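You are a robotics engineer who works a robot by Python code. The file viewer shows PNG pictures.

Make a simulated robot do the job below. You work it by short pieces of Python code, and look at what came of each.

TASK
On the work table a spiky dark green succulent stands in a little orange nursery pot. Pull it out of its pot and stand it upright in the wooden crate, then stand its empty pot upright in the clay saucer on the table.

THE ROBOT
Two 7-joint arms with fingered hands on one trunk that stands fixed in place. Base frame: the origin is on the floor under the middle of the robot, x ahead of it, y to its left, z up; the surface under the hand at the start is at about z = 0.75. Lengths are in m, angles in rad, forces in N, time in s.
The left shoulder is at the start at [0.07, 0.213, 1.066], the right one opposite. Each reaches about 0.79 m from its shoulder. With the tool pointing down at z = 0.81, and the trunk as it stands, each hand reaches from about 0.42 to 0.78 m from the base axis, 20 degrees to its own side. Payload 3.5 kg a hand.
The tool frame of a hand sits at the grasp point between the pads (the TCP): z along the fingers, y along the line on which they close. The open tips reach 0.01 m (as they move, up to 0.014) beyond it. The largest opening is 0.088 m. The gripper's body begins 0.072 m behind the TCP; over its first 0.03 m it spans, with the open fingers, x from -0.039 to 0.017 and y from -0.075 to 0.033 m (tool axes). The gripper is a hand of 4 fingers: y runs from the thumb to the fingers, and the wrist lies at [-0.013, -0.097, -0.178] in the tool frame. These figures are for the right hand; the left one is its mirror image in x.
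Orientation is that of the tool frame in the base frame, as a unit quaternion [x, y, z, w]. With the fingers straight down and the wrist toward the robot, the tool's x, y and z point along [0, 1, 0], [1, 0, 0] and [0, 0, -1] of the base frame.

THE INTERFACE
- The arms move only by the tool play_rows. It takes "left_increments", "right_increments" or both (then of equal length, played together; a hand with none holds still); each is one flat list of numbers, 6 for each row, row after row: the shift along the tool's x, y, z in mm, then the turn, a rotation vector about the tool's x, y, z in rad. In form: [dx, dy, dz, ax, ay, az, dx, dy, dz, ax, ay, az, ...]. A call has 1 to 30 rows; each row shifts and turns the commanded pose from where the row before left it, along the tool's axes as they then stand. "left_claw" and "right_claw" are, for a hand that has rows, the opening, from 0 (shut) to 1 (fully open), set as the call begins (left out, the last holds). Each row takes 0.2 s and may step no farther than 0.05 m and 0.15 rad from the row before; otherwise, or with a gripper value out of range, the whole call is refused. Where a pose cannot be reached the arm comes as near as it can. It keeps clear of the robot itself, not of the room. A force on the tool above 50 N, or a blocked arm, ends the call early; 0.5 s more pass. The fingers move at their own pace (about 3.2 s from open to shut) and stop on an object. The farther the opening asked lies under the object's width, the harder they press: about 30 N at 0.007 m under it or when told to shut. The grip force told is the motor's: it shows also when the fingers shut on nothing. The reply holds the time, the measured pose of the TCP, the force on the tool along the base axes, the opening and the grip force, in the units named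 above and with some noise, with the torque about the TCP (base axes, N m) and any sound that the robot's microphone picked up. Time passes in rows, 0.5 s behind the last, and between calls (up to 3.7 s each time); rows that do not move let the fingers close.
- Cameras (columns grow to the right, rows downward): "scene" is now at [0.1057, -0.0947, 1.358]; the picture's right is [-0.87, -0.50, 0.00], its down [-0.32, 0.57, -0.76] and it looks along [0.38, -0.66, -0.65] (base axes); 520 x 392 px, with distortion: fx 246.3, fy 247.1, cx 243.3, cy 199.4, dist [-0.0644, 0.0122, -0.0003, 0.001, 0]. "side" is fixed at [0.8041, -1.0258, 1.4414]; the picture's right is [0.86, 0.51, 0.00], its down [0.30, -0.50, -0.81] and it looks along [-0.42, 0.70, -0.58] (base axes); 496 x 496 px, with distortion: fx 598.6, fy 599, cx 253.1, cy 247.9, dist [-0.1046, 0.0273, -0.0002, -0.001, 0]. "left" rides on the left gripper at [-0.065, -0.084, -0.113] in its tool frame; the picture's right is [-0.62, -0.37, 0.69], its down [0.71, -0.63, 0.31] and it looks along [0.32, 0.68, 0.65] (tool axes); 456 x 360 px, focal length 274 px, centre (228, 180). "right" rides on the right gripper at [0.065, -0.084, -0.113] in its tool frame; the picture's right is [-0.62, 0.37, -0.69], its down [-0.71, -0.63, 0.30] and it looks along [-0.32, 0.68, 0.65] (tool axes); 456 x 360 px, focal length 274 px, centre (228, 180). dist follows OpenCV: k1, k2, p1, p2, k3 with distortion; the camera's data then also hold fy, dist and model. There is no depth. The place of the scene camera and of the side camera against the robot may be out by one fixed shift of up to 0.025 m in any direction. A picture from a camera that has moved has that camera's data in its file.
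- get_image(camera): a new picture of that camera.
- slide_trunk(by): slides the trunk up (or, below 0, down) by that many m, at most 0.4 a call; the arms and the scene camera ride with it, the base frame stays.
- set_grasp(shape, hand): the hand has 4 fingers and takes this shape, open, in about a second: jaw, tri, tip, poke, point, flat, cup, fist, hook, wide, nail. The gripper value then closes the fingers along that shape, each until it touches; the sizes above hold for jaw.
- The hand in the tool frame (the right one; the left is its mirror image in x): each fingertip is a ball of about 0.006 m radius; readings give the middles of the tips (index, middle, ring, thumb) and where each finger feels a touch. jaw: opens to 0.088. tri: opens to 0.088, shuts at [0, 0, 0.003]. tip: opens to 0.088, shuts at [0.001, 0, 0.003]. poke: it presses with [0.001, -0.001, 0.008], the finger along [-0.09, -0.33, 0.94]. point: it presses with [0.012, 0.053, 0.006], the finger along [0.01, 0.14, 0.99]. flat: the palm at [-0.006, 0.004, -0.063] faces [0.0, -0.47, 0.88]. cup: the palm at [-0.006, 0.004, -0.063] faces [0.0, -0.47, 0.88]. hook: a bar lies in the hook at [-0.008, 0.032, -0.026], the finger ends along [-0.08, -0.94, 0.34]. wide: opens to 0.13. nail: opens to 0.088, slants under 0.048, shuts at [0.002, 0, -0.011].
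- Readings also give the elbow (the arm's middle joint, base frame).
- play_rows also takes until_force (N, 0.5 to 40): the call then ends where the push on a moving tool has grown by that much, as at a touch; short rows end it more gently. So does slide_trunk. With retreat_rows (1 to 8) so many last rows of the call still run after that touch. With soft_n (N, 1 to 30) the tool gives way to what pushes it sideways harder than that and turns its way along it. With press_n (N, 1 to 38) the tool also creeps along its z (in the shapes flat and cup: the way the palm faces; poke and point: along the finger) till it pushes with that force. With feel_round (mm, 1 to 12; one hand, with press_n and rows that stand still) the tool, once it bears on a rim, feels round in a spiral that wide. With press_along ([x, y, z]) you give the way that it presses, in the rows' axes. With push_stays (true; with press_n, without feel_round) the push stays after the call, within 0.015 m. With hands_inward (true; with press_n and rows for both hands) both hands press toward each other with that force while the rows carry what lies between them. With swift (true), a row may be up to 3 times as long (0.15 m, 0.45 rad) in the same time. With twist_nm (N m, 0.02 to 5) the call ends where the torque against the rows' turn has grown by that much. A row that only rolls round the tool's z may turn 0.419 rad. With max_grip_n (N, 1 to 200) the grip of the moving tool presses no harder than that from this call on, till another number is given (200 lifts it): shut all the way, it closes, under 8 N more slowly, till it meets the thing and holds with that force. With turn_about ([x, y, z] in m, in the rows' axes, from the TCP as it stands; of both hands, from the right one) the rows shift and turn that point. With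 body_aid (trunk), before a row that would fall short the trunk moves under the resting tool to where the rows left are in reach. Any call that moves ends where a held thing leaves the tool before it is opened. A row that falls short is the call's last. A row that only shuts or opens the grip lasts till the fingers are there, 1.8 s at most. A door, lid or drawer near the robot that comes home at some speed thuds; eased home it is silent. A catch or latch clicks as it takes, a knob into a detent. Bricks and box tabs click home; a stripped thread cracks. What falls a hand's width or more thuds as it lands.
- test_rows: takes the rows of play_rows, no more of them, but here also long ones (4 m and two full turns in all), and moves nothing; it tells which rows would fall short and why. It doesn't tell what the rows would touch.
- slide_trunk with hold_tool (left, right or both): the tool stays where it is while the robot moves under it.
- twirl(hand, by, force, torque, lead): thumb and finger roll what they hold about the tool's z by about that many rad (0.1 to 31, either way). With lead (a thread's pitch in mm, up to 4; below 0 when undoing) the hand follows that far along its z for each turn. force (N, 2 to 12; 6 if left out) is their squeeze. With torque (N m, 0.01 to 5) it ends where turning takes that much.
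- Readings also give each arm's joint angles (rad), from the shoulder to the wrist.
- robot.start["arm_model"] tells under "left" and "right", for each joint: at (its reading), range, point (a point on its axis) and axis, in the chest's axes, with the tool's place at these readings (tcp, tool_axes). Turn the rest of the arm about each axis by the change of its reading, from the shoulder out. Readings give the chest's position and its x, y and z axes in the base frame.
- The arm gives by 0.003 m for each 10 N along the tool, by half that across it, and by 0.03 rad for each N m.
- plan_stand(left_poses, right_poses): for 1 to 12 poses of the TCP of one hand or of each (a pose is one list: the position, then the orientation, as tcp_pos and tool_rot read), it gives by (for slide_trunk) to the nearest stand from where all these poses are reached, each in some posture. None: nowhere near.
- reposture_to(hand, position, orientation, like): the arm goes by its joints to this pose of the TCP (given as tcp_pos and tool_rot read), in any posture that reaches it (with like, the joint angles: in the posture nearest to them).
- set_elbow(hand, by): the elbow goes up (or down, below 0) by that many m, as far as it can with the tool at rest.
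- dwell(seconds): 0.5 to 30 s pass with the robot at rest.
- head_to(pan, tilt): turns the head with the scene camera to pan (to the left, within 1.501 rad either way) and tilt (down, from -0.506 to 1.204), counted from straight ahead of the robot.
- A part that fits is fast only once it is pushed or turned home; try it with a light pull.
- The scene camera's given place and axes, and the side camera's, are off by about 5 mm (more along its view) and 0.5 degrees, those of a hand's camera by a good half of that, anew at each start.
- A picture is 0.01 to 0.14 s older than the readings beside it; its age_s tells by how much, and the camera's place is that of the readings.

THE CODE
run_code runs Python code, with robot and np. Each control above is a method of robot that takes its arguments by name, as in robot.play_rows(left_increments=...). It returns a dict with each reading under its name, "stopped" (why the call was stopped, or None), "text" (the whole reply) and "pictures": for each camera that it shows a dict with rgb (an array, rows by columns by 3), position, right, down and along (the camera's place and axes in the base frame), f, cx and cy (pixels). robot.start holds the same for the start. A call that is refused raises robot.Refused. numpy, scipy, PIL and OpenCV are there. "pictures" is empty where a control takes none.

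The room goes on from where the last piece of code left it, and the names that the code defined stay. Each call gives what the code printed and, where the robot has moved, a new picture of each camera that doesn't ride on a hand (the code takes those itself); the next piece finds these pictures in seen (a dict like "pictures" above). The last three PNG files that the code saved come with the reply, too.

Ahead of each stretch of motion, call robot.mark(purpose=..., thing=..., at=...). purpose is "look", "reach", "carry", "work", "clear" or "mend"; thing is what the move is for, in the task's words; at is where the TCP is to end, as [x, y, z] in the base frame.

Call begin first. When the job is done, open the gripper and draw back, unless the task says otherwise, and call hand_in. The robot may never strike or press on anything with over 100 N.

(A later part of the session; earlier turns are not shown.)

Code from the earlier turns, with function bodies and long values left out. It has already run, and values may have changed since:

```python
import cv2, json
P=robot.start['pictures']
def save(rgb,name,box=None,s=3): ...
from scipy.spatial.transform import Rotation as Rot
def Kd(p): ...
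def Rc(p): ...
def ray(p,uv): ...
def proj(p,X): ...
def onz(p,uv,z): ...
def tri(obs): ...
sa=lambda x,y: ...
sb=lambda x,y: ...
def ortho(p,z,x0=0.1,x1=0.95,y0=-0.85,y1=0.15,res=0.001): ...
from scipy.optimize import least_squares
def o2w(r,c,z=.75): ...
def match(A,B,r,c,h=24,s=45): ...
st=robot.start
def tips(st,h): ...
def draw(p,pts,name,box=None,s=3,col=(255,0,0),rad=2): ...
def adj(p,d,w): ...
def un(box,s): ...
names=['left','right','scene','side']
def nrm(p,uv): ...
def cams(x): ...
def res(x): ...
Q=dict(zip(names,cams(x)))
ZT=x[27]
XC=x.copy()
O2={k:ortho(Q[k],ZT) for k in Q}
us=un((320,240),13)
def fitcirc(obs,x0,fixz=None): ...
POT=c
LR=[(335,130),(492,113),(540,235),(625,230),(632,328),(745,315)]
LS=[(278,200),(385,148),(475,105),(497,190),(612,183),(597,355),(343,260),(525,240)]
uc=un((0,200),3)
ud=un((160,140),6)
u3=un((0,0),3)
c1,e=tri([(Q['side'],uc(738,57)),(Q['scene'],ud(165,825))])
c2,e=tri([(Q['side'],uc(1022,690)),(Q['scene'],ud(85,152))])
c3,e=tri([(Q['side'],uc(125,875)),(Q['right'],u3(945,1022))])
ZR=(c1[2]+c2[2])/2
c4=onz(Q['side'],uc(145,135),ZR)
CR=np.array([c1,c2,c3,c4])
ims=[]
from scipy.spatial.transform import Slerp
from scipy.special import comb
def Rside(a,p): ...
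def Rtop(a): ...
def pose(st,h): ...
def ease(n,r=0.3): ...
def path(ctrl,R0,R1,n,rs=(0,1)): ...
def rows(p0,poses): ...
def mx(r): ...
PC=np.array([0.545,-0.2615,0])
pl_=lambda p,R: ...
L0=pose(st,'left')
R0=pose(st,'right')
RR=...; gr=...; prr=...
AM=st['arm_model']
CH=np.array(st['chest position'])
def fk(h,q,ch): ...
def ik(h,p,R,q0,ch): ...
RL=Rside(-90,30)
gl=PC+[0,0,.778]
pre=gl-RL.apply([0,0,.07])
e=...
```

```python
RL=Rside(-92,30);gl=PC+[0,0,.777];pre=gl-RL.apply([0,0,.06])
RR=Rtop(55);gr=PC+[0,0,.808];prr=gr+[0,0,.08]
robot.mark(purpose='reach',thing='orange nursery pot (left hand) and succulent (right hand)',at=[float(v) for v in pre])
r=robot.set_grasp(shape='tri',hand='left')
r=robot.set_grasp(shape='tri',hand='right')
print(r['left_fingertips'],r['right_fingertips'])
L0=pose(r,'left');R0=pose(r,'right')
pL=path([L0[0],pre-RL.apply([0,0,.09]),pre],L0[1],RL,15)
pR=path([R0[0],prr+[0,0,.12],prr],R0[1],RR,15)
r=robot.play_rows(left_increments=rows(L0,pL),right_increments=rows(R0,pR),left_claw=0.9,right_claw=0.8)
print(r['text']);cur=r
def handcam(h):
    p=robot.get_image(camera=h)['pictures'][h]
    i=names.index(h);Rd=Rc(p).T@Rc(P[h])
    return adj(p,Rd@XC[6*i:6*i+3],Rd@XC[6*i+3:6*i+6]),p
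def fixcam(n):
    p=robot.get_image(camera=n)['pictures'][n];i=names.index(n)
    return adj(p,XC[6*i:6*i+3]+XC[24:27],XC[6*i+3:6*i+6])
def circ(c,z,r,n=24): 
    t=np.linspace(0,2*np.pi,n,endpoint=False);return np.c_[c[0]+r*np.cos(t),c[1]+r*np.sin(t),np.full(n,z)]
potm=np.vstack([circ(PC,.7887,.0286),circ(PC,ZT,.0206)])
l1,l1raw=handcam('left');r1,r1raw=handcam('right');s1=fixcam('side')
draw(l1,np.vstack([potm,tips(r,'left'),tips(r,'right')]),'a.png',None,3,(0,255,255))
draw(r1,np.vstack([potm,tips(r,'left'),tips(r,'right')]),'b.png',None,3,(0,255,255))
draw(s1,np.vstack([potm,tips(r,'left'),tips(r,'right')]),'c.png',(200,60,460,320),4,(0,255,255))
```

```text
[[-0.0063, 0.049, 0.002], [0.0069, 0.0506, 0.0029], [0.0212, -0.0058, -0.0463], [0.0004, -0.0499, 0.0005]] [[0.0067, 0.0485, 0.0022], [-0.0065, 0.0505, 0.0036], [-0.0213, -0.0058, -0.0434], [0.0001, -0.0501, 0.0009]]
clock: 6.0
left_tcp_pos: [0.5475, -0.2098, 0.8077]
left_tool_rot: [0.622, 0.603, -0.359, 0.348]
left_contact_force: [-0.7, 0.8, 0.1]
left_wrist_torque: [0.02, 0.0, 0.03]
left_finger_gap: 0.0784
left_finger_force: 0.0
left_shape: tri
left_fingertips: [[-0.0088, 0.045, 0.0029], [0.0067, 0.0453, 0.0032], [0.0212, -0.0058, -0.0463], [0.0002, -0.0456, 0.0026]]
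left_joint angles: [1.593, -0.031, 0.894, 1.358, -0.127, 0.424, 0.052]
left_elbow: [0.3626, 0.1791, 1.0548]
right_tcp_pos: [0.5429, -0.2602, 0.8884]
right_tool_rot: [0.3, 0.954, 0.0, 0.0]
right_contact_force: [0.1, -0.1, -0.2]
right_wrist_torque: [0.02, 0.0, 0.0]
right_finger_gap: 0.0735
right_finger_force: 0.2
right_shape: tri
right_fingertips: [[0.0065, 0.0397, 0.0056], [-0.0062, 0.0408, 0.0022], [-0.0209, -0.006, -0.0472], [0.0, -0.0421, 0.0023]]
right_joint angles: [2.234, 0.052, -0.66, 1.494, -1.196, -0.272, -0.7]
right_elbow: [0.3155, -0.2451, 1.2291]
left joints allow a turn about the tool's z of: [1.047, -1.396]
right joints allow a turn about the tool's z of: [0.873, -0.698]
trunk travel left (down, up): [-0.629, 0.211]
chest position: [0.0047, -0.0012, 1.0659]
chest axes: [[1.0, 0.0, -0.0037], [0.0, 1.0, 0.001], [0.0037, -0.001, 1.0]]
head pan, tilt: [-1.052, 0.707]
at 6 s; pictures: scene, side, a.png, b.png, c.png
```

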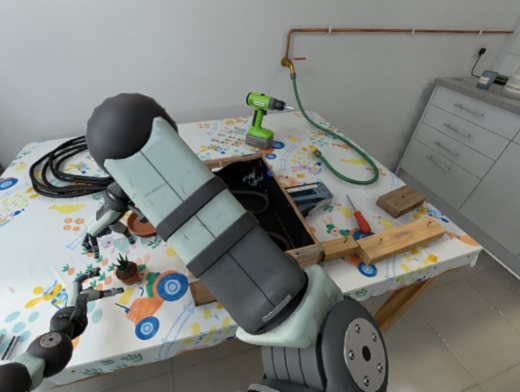

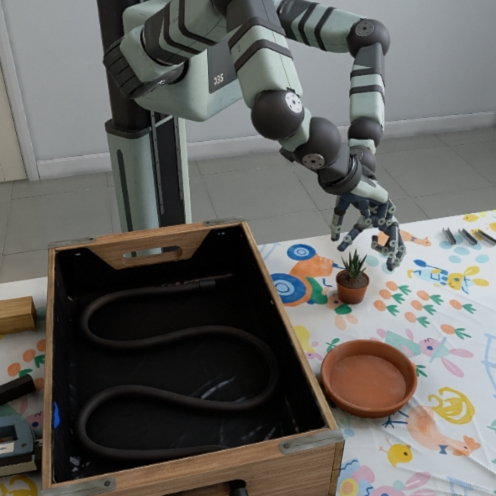

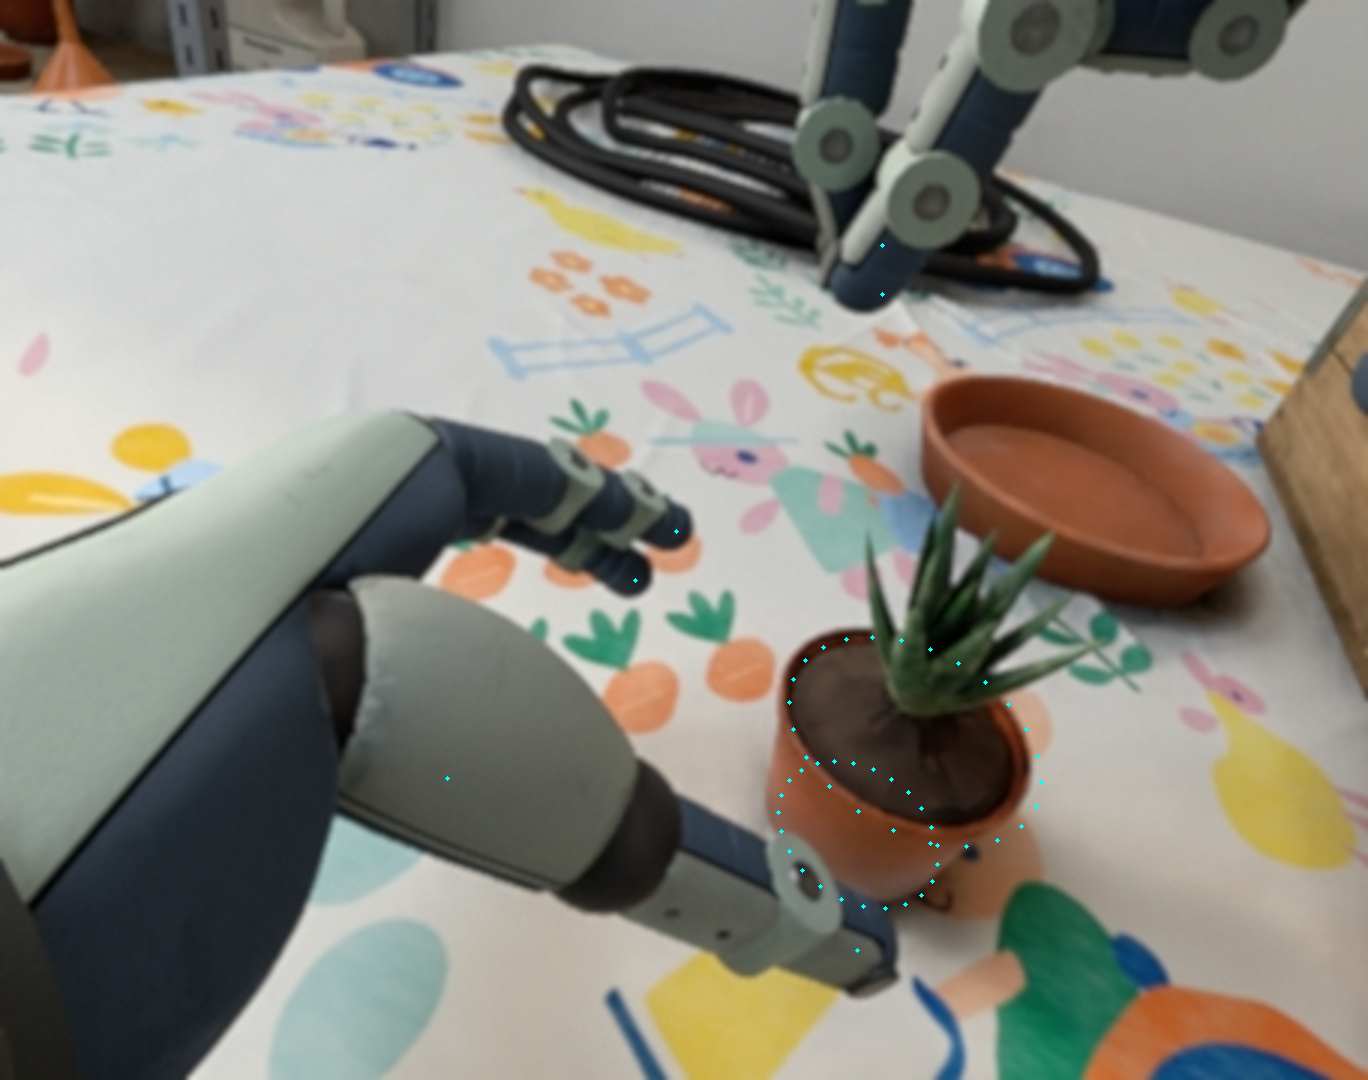

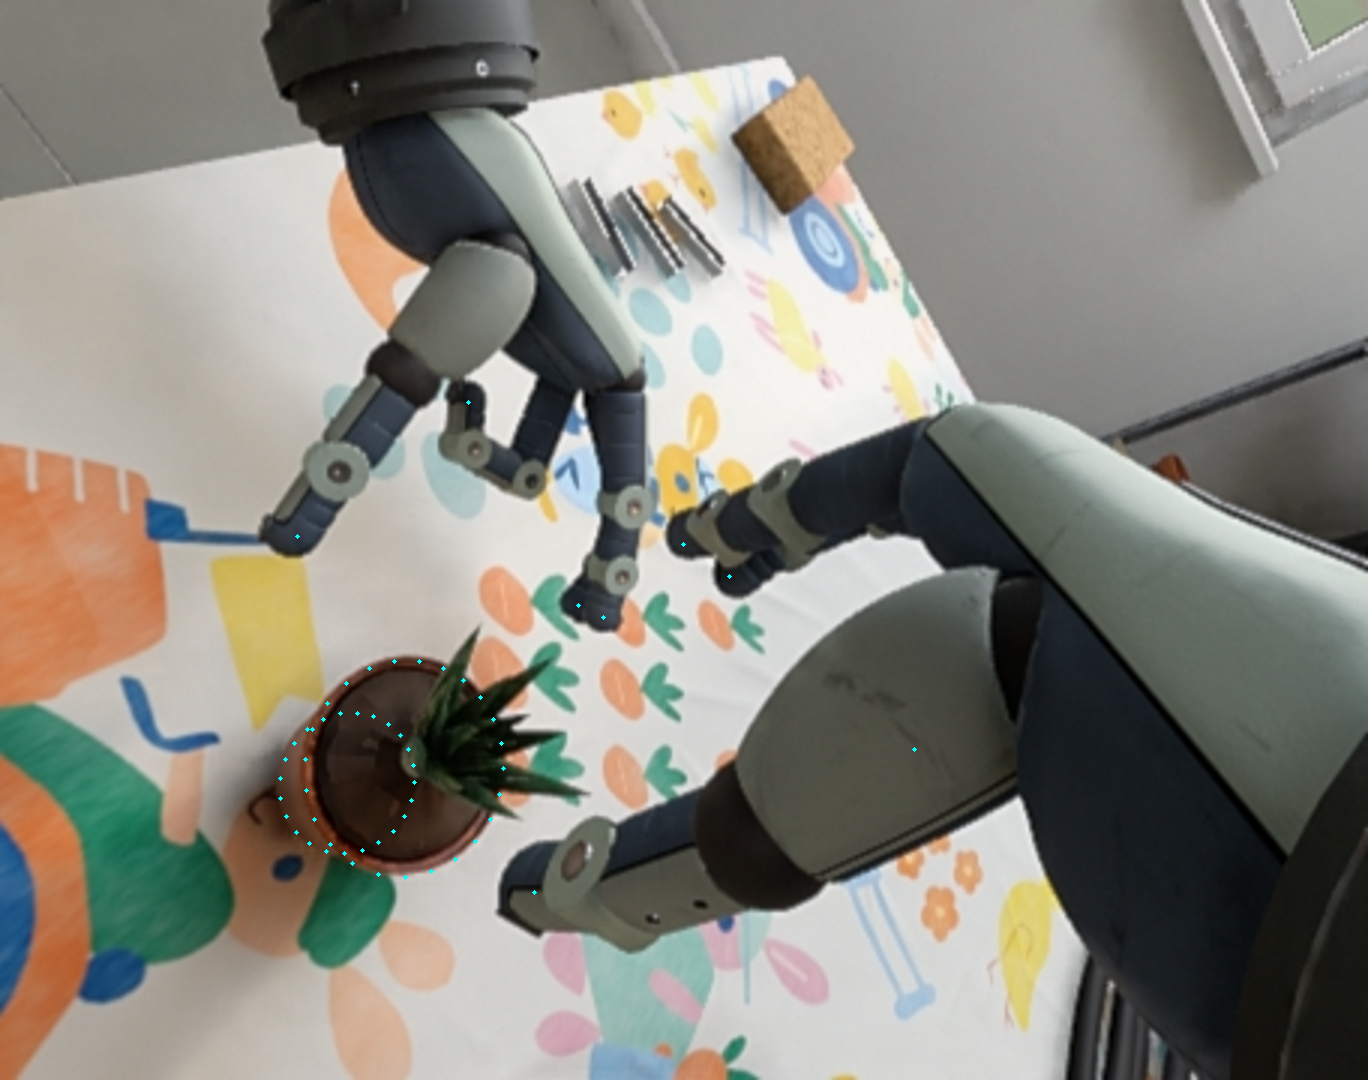

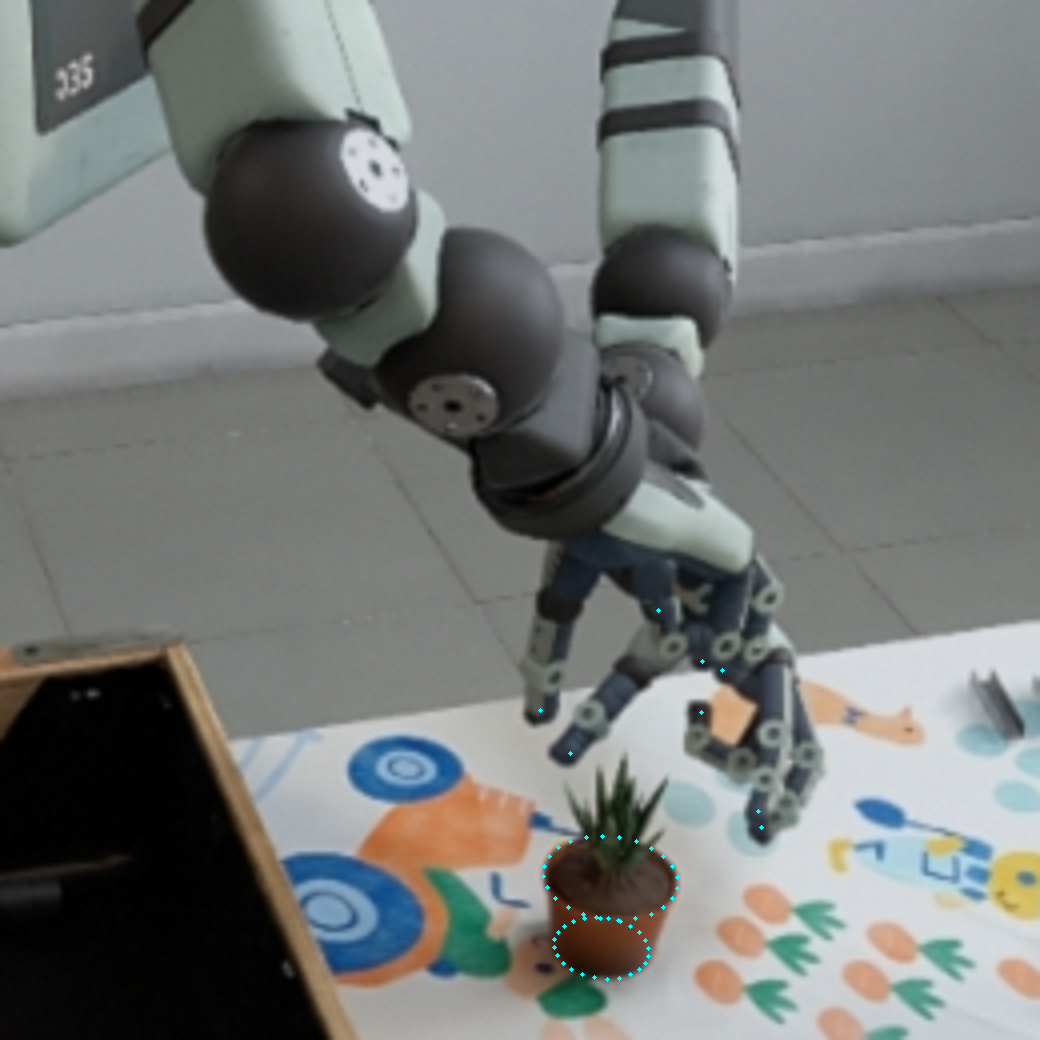

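```python
draw(l1,[],'a.png',(245,150,375,310),7)
draw(r1,[],'b.png',(85,195,205,300),9)
draw(s1,[],'c.png',(320,195,420,310),10)
```

```text
at 6 s; pictures: a.png, b.png, c.png
```

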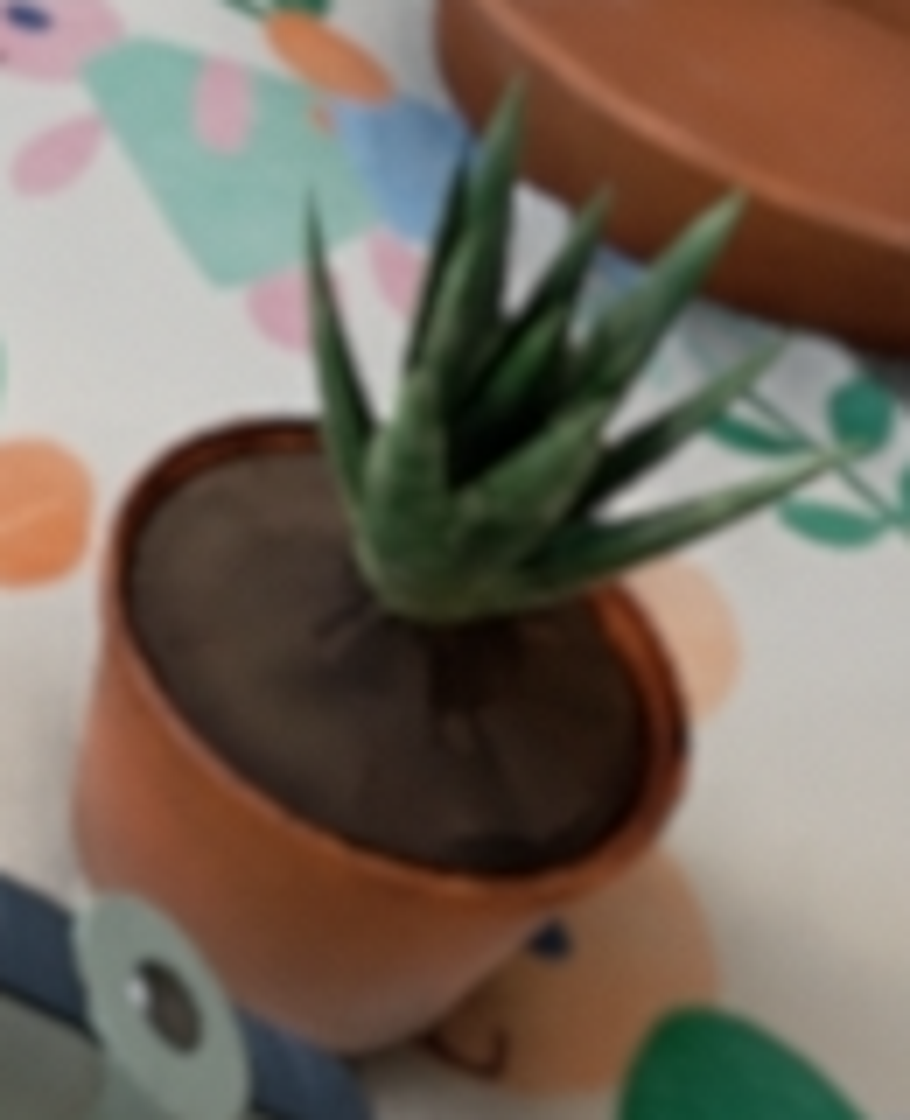

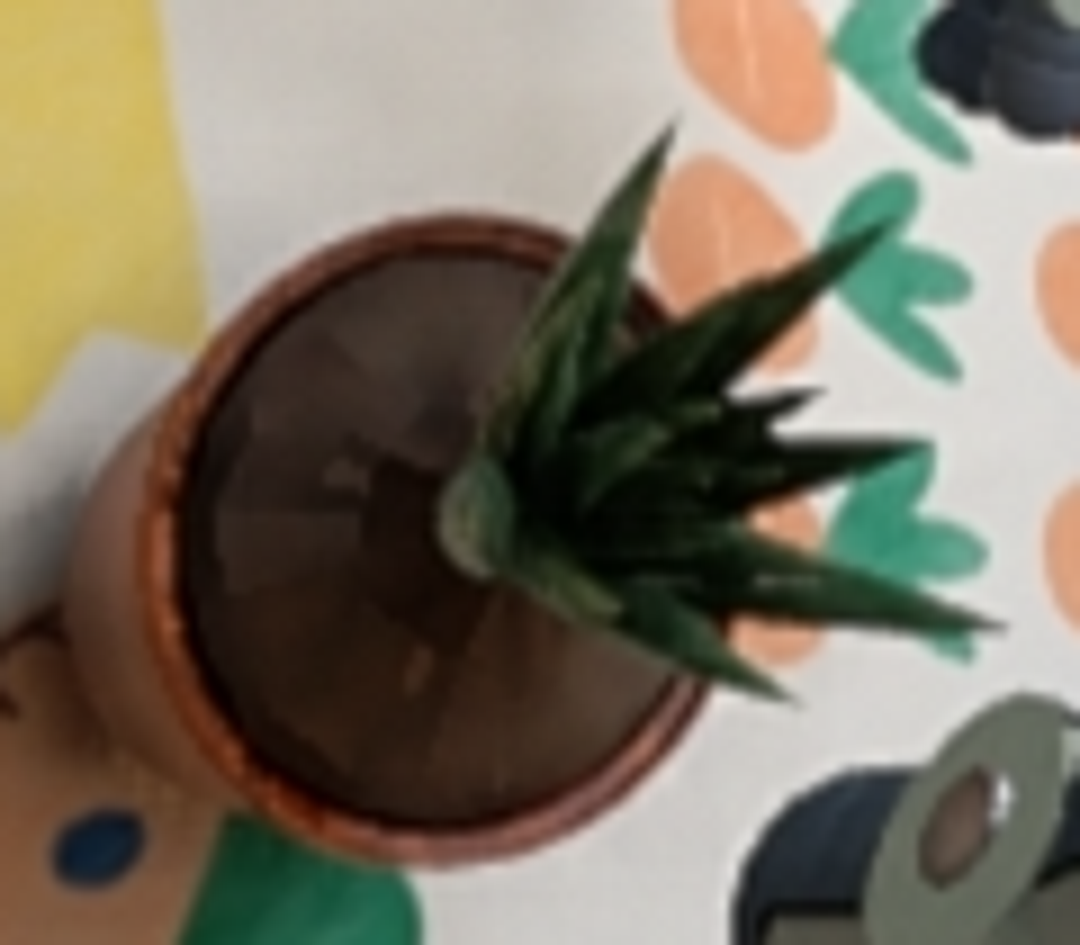

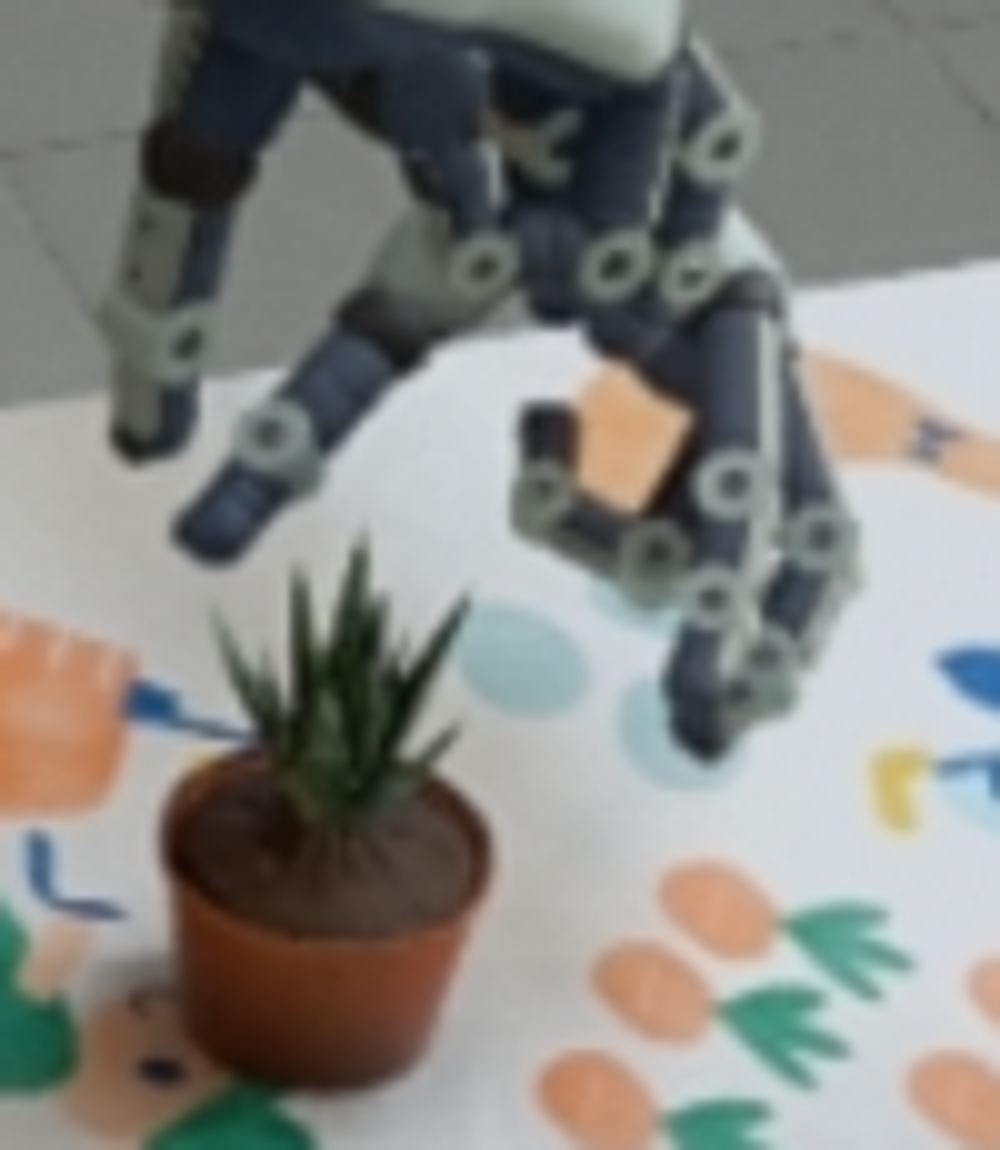

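```python
ul=un((245,150),7);uq=un((85,195),9);uv=un((320,195),10)
rl=[ul(*u) for u in [(105,560),(135,480),(200,432),(290,415),(620,585),(670,660),(690,750),(660,835),(580,888),(480,897),(360,862),(240,780),(150,680)]]
rr=[uq(*u) for u in [(135,540),(160,420),(230,315),(340,238),(460,210),(560,235),(700,700),(620,795),(520,855),(420,868),(290,820),(200,735),(150,630)]]
for nm,a,b in [('adj',l1,r1),('raw',l1raw,r1raw)]:
    print(nm,*fitcirc([(a,u) for u in rl]+[(b,u) for u in rr],POT))
    print('  l',*fitcirc([(a,u) for u in rl],POT,.789));print('  r',*fitcirc([(b,u) for u in rr],POT,.789))
    print('  eye',*tri([(a,ul(547,938)),(b,uq(98,848))]),onz(Q['side'],us(210,805),ZT))
LL=[(310,185),(465,150),(522,72),(610,188),(745,193),(790,335),(865,445),(605,403),(420,365),(565,305)]
LQ=[(678,120),(895,218),(822,392),(930,445),(1003,627),(795,700),(625,612),(720,408),(670,430),(490,520)]
for a in LL:
    for b in LQ:
        X,e=tri([(l1,ul(*a)),(r1,uq(*b))])
        u=(proj(Q['side'],X)[0]-[320,240]+.5)*13;d=np.linalg.norm(np.array(LS)-u,axis=1)
        u_=(proj(Q['right'],X)[0]-[40,20]+.5)*11;d2=np.linalg.norm(np.array(LR)-u_,axis=1)
        D=X-POT[:3]
        if e[0]<0.0015 and np.hypot(*D[:2])<.04 and D[2]>.02: print(a,b,'r %.3f az %.0f z %.3f'%(np.hypot(*D[:2]),np.degrees(np.arctan2(D[1],D[0])),X[2]),e,d.min().round(),d2.min().round())
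print('base',*tri([(l1,ul(450,570)),(r1,uq(495,515)),(s1,uv(345,800))]))
Lp,LRot=pose(cur,'left')
for nm,a,b in [('ringDIP',(473,448),(543,492)),('ringPIP',(532,480),(655,555)),('idxPIP',(633,508),(733,487)),('idxDIP',(622,576),(712,597)),('thumbIP',(338,470),(272,432))]:
    X,e=tri([(r1,u3(*a)),(s1,uv(*b))]);print(nm,LRot.inv().apply(X-Lp),e)
```

```text
adj [ 0.5459 -0.2602  0.7899  0.0287] 0.0013732368443510363
  l [ 0.548  -0.261   0.7887  0.0285] 0.0004968957818501696
  r [ 0.5443 -0.2604  0.7887  0.0289] 0.00025448235386539407
  eye [ 0.5295 -0.2856  0.7504] [0.0006, 0.0006] [ 0.5291 -0.2863  0.7492]
raw [ 0.5451 -0.2588  0.7885  0.0282] 0.0007381134516163243
  l [ 0.544  -0.2583  0.7887  0.028 ] 0.0004749005313725456
  r [ 0.546  -0.2587  0.7888  0.0284] 0.00025251039766559127
  eye [ 0.5286 -0.2835  0.7507] [0.0022, 0.0022] [ 0.5291 -0.2863  0.7492]
(310, 185) (895, 218) r 0.026 az 56 z 0.836 [0.0011, 0.0011] 20.0 22.0
(465, 150) (895, 218) r 0.018 az 73 z 0.847 [0.0002, 0.0002] 87.0 36.0
(465, 150) (930, 445) r 0.018 az 8 z 0.835 [0.0005, 0.0005] 72.0 13.0
(465, 150) (1003, 627) r 0.033 az -21 z 0.826 [0.001, 0.001] 67.0 9.0
(522, 72) (1003, 627) r 0.029 az -24 z 0.835 [0.0014, 0.0014] 25.0 23.0
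(610, 188) (822, 392) r 0.004 az 69 z 0.844 [0.0008, 0.0008] 31.0 38.0
(745, 193) (822, 392) r 0.006 az 160 z 0.851 [0.0012, 0.0012] 37.0 43.0
(745, 193) (795, 700) r 0.019 az -76 z 0.837 [0.0013, 0.0013] 102.0 68.0
(790, 335) (625, 612) r 0.015 az -128 z 0.834 [0.0011, 0.0011] 15.0 86.0
(790, 335) (670, 430) r 0.013 az -180 z 0.843 [0.001, 0.001] 16.0 59.0
(865, 445) (490, 520) r 0.022 az -165 z 0.836 [0.0007, 0.0007] 13.0 150.0
(605, 403) (625, 612) r 0.010 az -85 z 0.818 [0.0012, 0.0012] 141.0 118.0
(605, 403) (670, 430) r 0.006 az 150 z 0.829 [0.0011, 0.0011] 87.0 87.0
(420, 365) (678, 120) r 0.027 az 106 z 0.837 [0.0013, 0.0013] 16.0 35.0
(420, 365) (720, 408) r 0.011 az 43 z 0.819 [0.001, 0.001] 73.0 63.0
(565, 305) (678, 120) r 0.026 az 120 z 0.847 [0.0013, 0.0013] 81.0 56.0
(565, 305) (795, 700) r 0.023 az -47 z 0.817 [0.0005, 0.0005] 127.0 110.0
(565, 305) (720, 408) r 0.004 az 95 z 0.833 [0.0011, 0.0011] 42.0 39.0
base [ 0.5454 -0.2608  0.7979] [0.0016, 0.0027, 0.0018]
ringDIP [ 0.0182 -0.0013 -0.0332] [0.0006, 0.0006]
ringPIP [ 0.0202  0.0218 -0.0299] [0.0009, 0.0009]
idxPIP [-0.0142  0.0384 -0.0314] [0.0006, 0.0006]
idxDIP [-0.0136  0.0431 -0.0108] [0.0005, 0.0005]
thumbIP [-0.0066 -0.0436 -0.0162] [0.0002, 0.0002]
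at 6 s; pictures: none, as the robot has not moved
```

```python
PC=np.array([0.5453,-0.2595,0])
def handmodel(h,p,R,gap):
    g=gap/2+.006
    ch=[([(.008,.028,-.062),(.008,.02+.45*g,-.031),(.007,.008+.85*g,-.011),(.0065,g,.003)],.007),
        ([(-.007,.028,-.062),(-.007,.035+.45*g,-.033),(-.007,.015+.85*g,-.011),(-.0065,g,.003)],.007),
        ([(-.021,.025,-.06),(-.022,.022,-.03),(-.022,-.001,-.033),(-.021,-.006,-.046)],.007),
        ([(0,-.028,-.045),(0,-.012-.7*g,-.016),(0,-g,.003)],.008),
        ([(.004,-.012,-.075),(.002,-.026,-.05)],.014),
        ([(0,.02,-.075),(0,-.04,-.115)],.02),([(-.02,.02,-.075),(-.02,-.04,-.115)],.02),
        ([(-.013,-.06,-.14),(-.013,-.097,-.178)],.043),([(.065,-.084,-.113),(.07,-.095,-.125)],.02)]
    pts=[];rad=[]
    for c,r_ in ch:
        c=np.array(c)
        for i in range(len(c)-1):
            for t in np.linspace(0,1,6): pts.append(c[i]*(1-t)+c[i+1]*t);rad.append(r_)
    pts=np.array(pts)
    if h=='left':pts[:,0]*=-1
    return p+R.apply(pts),np.array(rad)
def clr(A,B): return (np.linalg.norm(A[0][:,None]-B[0][None],axis=2)-A[1][:,None]-B[1][None]).min()
rimpts=np.vstack([np.linspace(CR[i],CR[(i+1)%4],60) for i in range(4)])
CRM=(np.vstack([rimpts-[0,0,d] for d in np.arange(0,.11,.015)]),np.full(240*8,.004))
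RL=Rside(-92,22);gl=PC+[0,0,.774]-RL.apply([0,0,.003])
RR=Rtop(0)*Rot.from_rotvec([0,np.radians(25),0]);print(RR.apply([0,0,1]))
gr=PC+[0,0,.803]-RR.apply([0,0,.003]);prr=gr+[0,-.004,.058]
L0=pose(cur,'left');R0=pose(cur,'right')
pL=path([L0[0],gl-RL.apply([0,0,.025]),gl],L0[1],RL,11,(0,.8))
pR=path([R0[0],prr],R0[1],RR,11)
pR2=path([prr,gr+[0,0,.03],gr],RR,RR,7)
for a,b in zip(pL+[pL[-1]]*7,pR+pR2):
    A=handmodel('left',*a,.05);B=handmodel('right',*b,.064)
    print('%.3f table %.3f crate %.3f'%(clr(A,B),(A[0][:,2]-A[1]).min()-ZT,clr(B,CRM)))
print(mx(rows(R0,pR)))
print(robot.test_rows(left_increments=rows(L0,pL+[pL[-1]]*7),right_increments=rows(R0,pR+pR2))['text'])
print(proj(s1,r1['position']))
```

```text
[ 0.      0.4226 -0.9063]
0.057 table 0.043 crate 0.111
0.057 table 0.040 crate 0.110
0.058 table 0.036 crate 0.110
0.058 table 0.032 crate 0.110
0.060 table 0.028 crate 0.110
0.060 table 0.023 crate 0.110
0.061 table 0.019 crate 0.105
0.062 table 0.015 crate 0.099
0.061 table 0.012 crate 0.093
0.060 table 0.010 crate 0.089
0.060 table 0.010 crate 0.088
0.056 table 0.010 crate 0.085
0.047 table 0.010 crate 0.077
0.037 table 0.010 crate 0.069
0.028 table 0.010 crate 0.061
0.018 table 0.010 crate 0.053
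0.009 table 0.010 crate 0.046
0.006 table 0.010 crate 0.044
(np.float64(2.919051554468707), np.float64(0.12140875492243125))
every row is in reach
left fingertips at the last pose, as now bent (base frame): [[0.588, -0.265, 0.782], [0.588, -0.259, 0.768], [0.539, -0.206, 0.773], [0.497, -0.257, 0.775]]
right fingertips at the last pose, as now bent (base frame): [[0.586, -0.252, 0.805], [0.587, -0.265, 0.801], [0.54, -0.299, 0.84], [0.504, -0.26, 0.805]]
[[292.2563 156.6768]]
at 6 s; pictures: scene, side
```

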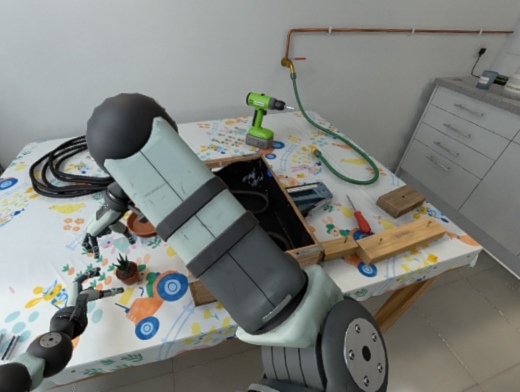

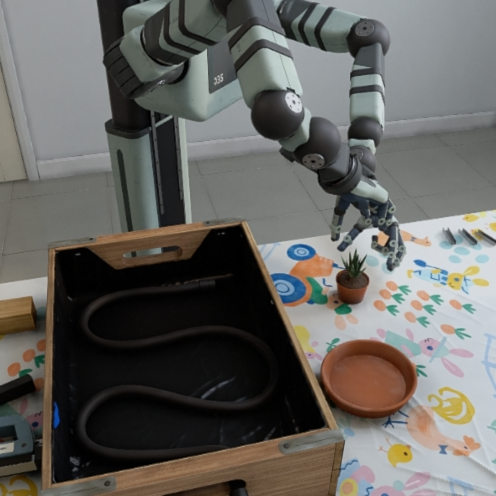

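```python
robot.mark(purpose='reach',thing='orange nursery pot (left hand) and succulent (right hand)',at=[float(v) for v in gl])
r=robot.play_rows(left_increments=rows(L0,pL),right_increments=rows(R0,pR),left_claw=0.8,right_claw=0.75)
cur=r
def show(r,hs=('left','right')):
    print('stopped',r['stopped'],'t',r['clock'])
    for l in r['text'].split('\n'):
        if any(k in l for k in('joint','chest axes','head pan','trunk travel','shape','clock')):continue
        if l.startswith('left') and 'left' not in hs or l.startswith('right') and 'right' not in hs: continue
        print(' ',l)
show(r);print(gl,prr)
potm=np.vstack([circ(PC,.7887,.0286),circ(PC,ZT,.0206)])
l1,l1raw=handcam('left');r1,r1raw=handcam('right');s1=fixcam('side')
draw(l1raw,np.vstack([potm,tips(r,'left'),tips(r,'right')]),'a.png',None,2.5,(0,255,255))
draw(r1raw,np.vstack([potm,tips(r,'left'),tips(r,'right')]),'b.png',None,2.5,(0,255,255))
draw(s1,[],'c.png',(200,100,440,340),4,(0,255,255))
```

```text
stopped None t 8.8
  left_tcp_pos: [0.5429, -0.2567, 0.7763]
  left_tool_rot: [0.597, 0.575, -0.401, 0.389]
  left_contact_force: [-1.1, -0.5, -0.2]
  left_wrist_torque: [-0.01, 0.03, 0.02]
  left_finger_gap: 0.0693
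  left_finger_force: 0.1
  left_fingertips: [[-0.0063, 0.0415, 0.0045], [0.0074, 0.0404, 0.0028], [0.0213, -0.0054, -0.0476], [-0.0006, -0.042, 0.0018]]
  left_elbow: [0.3488, 0.138, 0.993]
  right_tcp_pos: [0.547, -0.2652, 0.8644]
  right_tool_rot: [0.69, 0.691, 0.152, -0.153]
  right_contact_force: [-0.5, -0.2, 0.1]
  right_wrist_torque: [-0.01, 0.01, 0.01]
  right_finger_gap: 0.0671
  right_finger_force: 0.1
  right_fingertips: [[0.0071, 0.0393, 0.0037], [-0.0073, 0.0381, 0.003], [-0.0209, -0.006, -0.0472], [-0.0001, -0.0404, 0.0025]]
  right_elbow: [0.3047, -0.2588, 1.24]
  chest position: [0.0046, -0.0016, 1.0661]
[ 0.5454 -0.2567  0.7751] [ 0.5453 -0.2648  0.8637]
at 9 s; pictures: scene, side, a.png, b.png, c.png
```

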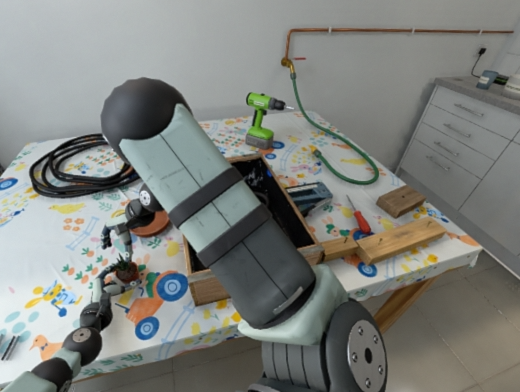

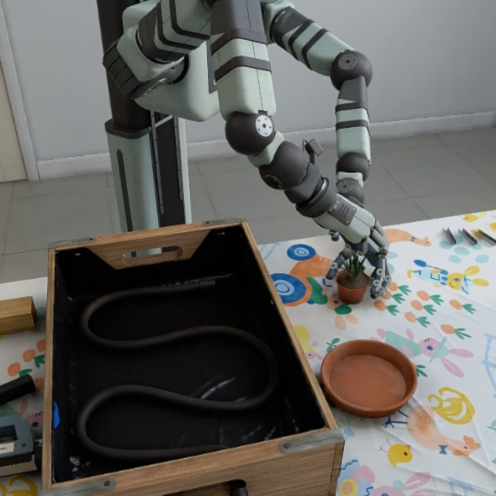

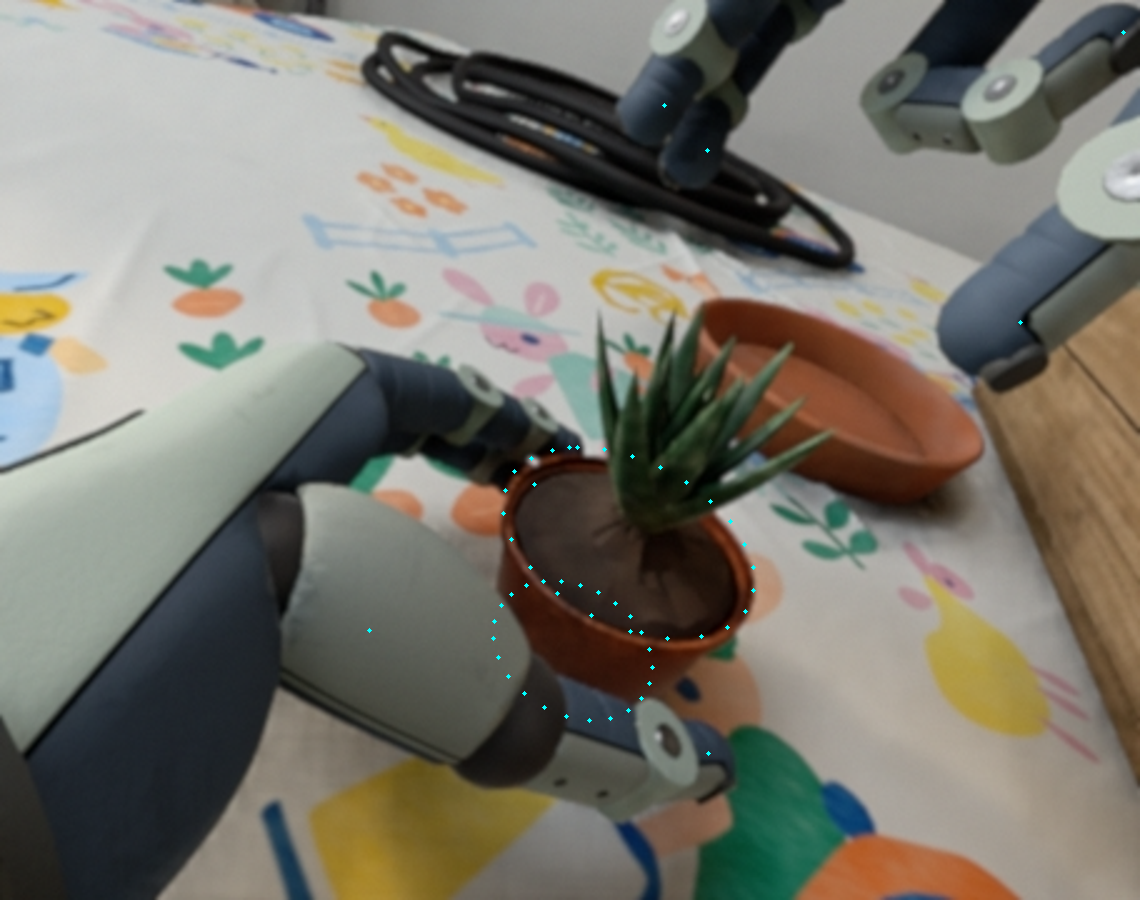

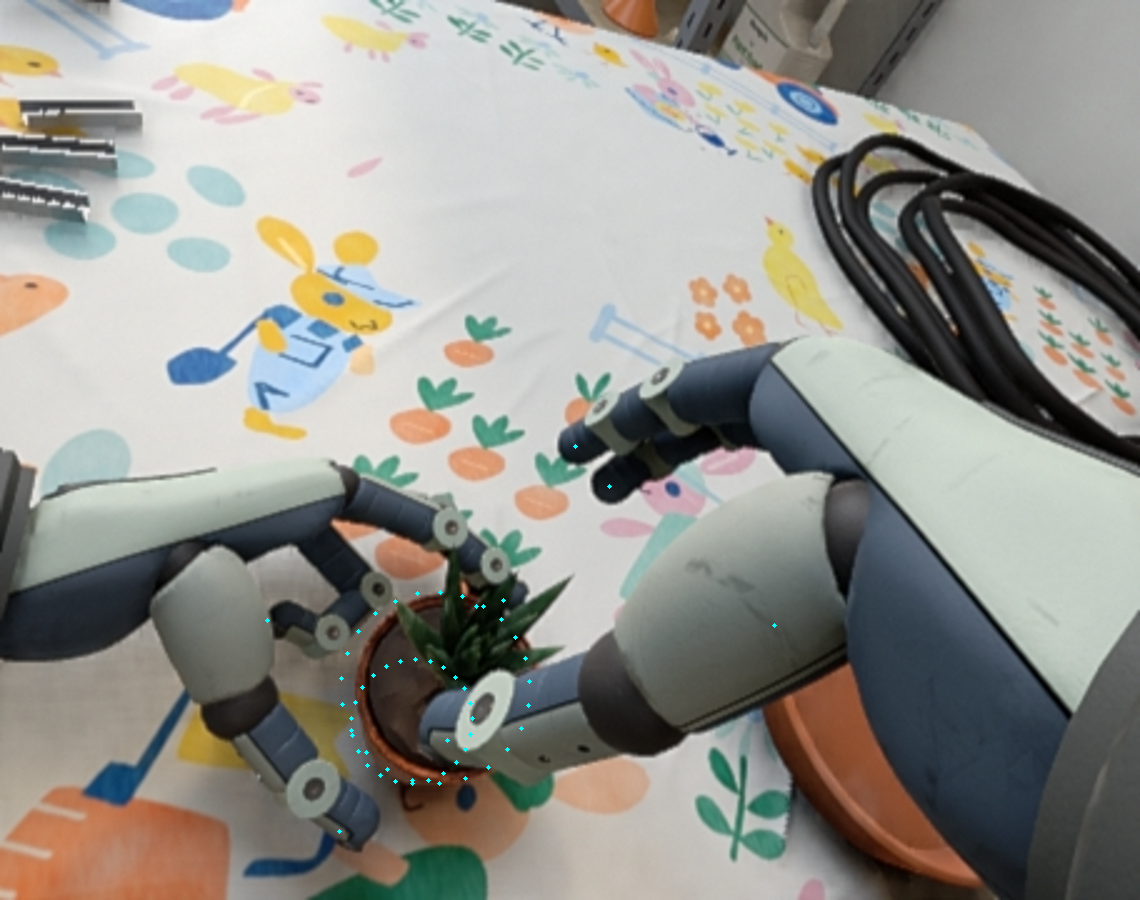

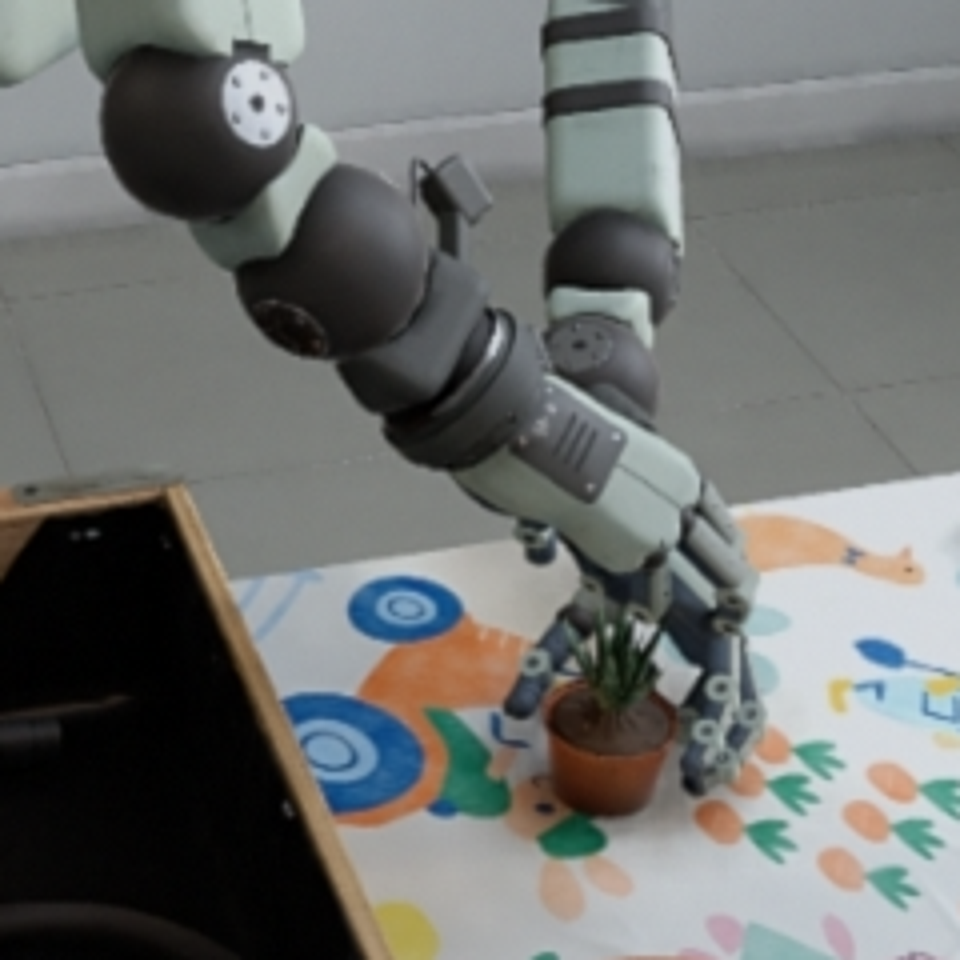

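```python
REF=[O2['side'],O2['left'],O2['right']]
def register(p,verbose=True,it=2):
    q=p
    for k in range(it):
        A=ortho(q,ZT);obs=[]
        for r_ in range(60,600,18):
            for c_ in range(60,720,18):
                if np.linalg.norm(o2w(r_,c_)-q['position'])>0.55: continue
                for B in REF:
                    m=match(A,B,r_,c_,18,12)
                    if m: obs.append((proj(q,o2w(r_,c_,ZT))[0],o2w(m[0],m[1],ZT)))
        U=np.array([o[0] for o in obs]);W=np.array([o[1] for o in obs])
        def f(x):
            e=(proj(adj(p,x[:3],x[3:]),W)-U).ravel()/.6
            return np.r_[np.sign(e)*np.sqrt(np.log1p(e*e))*.6,x[:3]/.003,x[3:]/.008]
        s=least_squares(f,np.zeros(6),x_scale=.005);q=adj(p,s.x[:3],s.x[3:])
    if verbose: print('reg',len(obs),s.x,np.median(np.abs(proj(q,W)-U)))
    return q
lq=register(l1raw);rq=register(r1raw)
def viaCam(q,p,X): return (np.atleast_2d(X)-p['position'])@Rc(p).T@Rc(q)+q['position']
TLv=viaCam(lq,l1raw,tips(cur,'left'));TRv=viaCam(rq,r1raw,tips(cur,'right'))
print(TLv,TLv-tips(cur,'left'));print(TRv,TRv-tips(cur,'right'))
pv=np.vstack([circ(POT,.7887,.0286),circ(POT,ZT,.0206),TLv,TRv])
draw(lq,pv,'a.png',(150,0,456,360),3,(0,255,255))
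draw(rq,pv,'b.png',(60,150,300,360),4,(0,255,255))
draw(s1,pv,'c.png',(310,220,410,320),9,(0,255,255))
```

```text
reg 214 [-0.0007 -0.0019  0.0015  0.0004 -0.0066  0.0066] 0.077704655885114
reg 259 [-0.0031  0.0014  0.0045  0.0008  0.0042 -0.0002] 0.07861945632499356
[[ 0.5846 -0.2658  0.7828]
 [ 0.5839 -0.259   0.7708]
 [ 0.5395 -0.2058  0.7764]
 [ 0.5014 -0.2587  0.7777]] [[ 0.0005 -0.0011  0.0023]
 [ 0.0005 -0.0011  0.0023]
 [ 0.0002 -0.0014  0.002 ]
 [ 0.0005 -0.0016  0.0017]]
[[ 0.5827 -0.2556  0.868 ]
 [ 0.5815 -0.269   0.8626]
 [ 0.5376 -0.3026  0.9026]
 [ 0.503  -0.2628  0.8665]] [[-0.0036  0.0015  0.004 ]
 [-0.0036  0.0015  0.004 ]
 [-0.0035  0.0015  0.0042]
 [-0.0036  0.0015  0.0043]]
at 9 s; pictures: a.png, b.png, c.png
```

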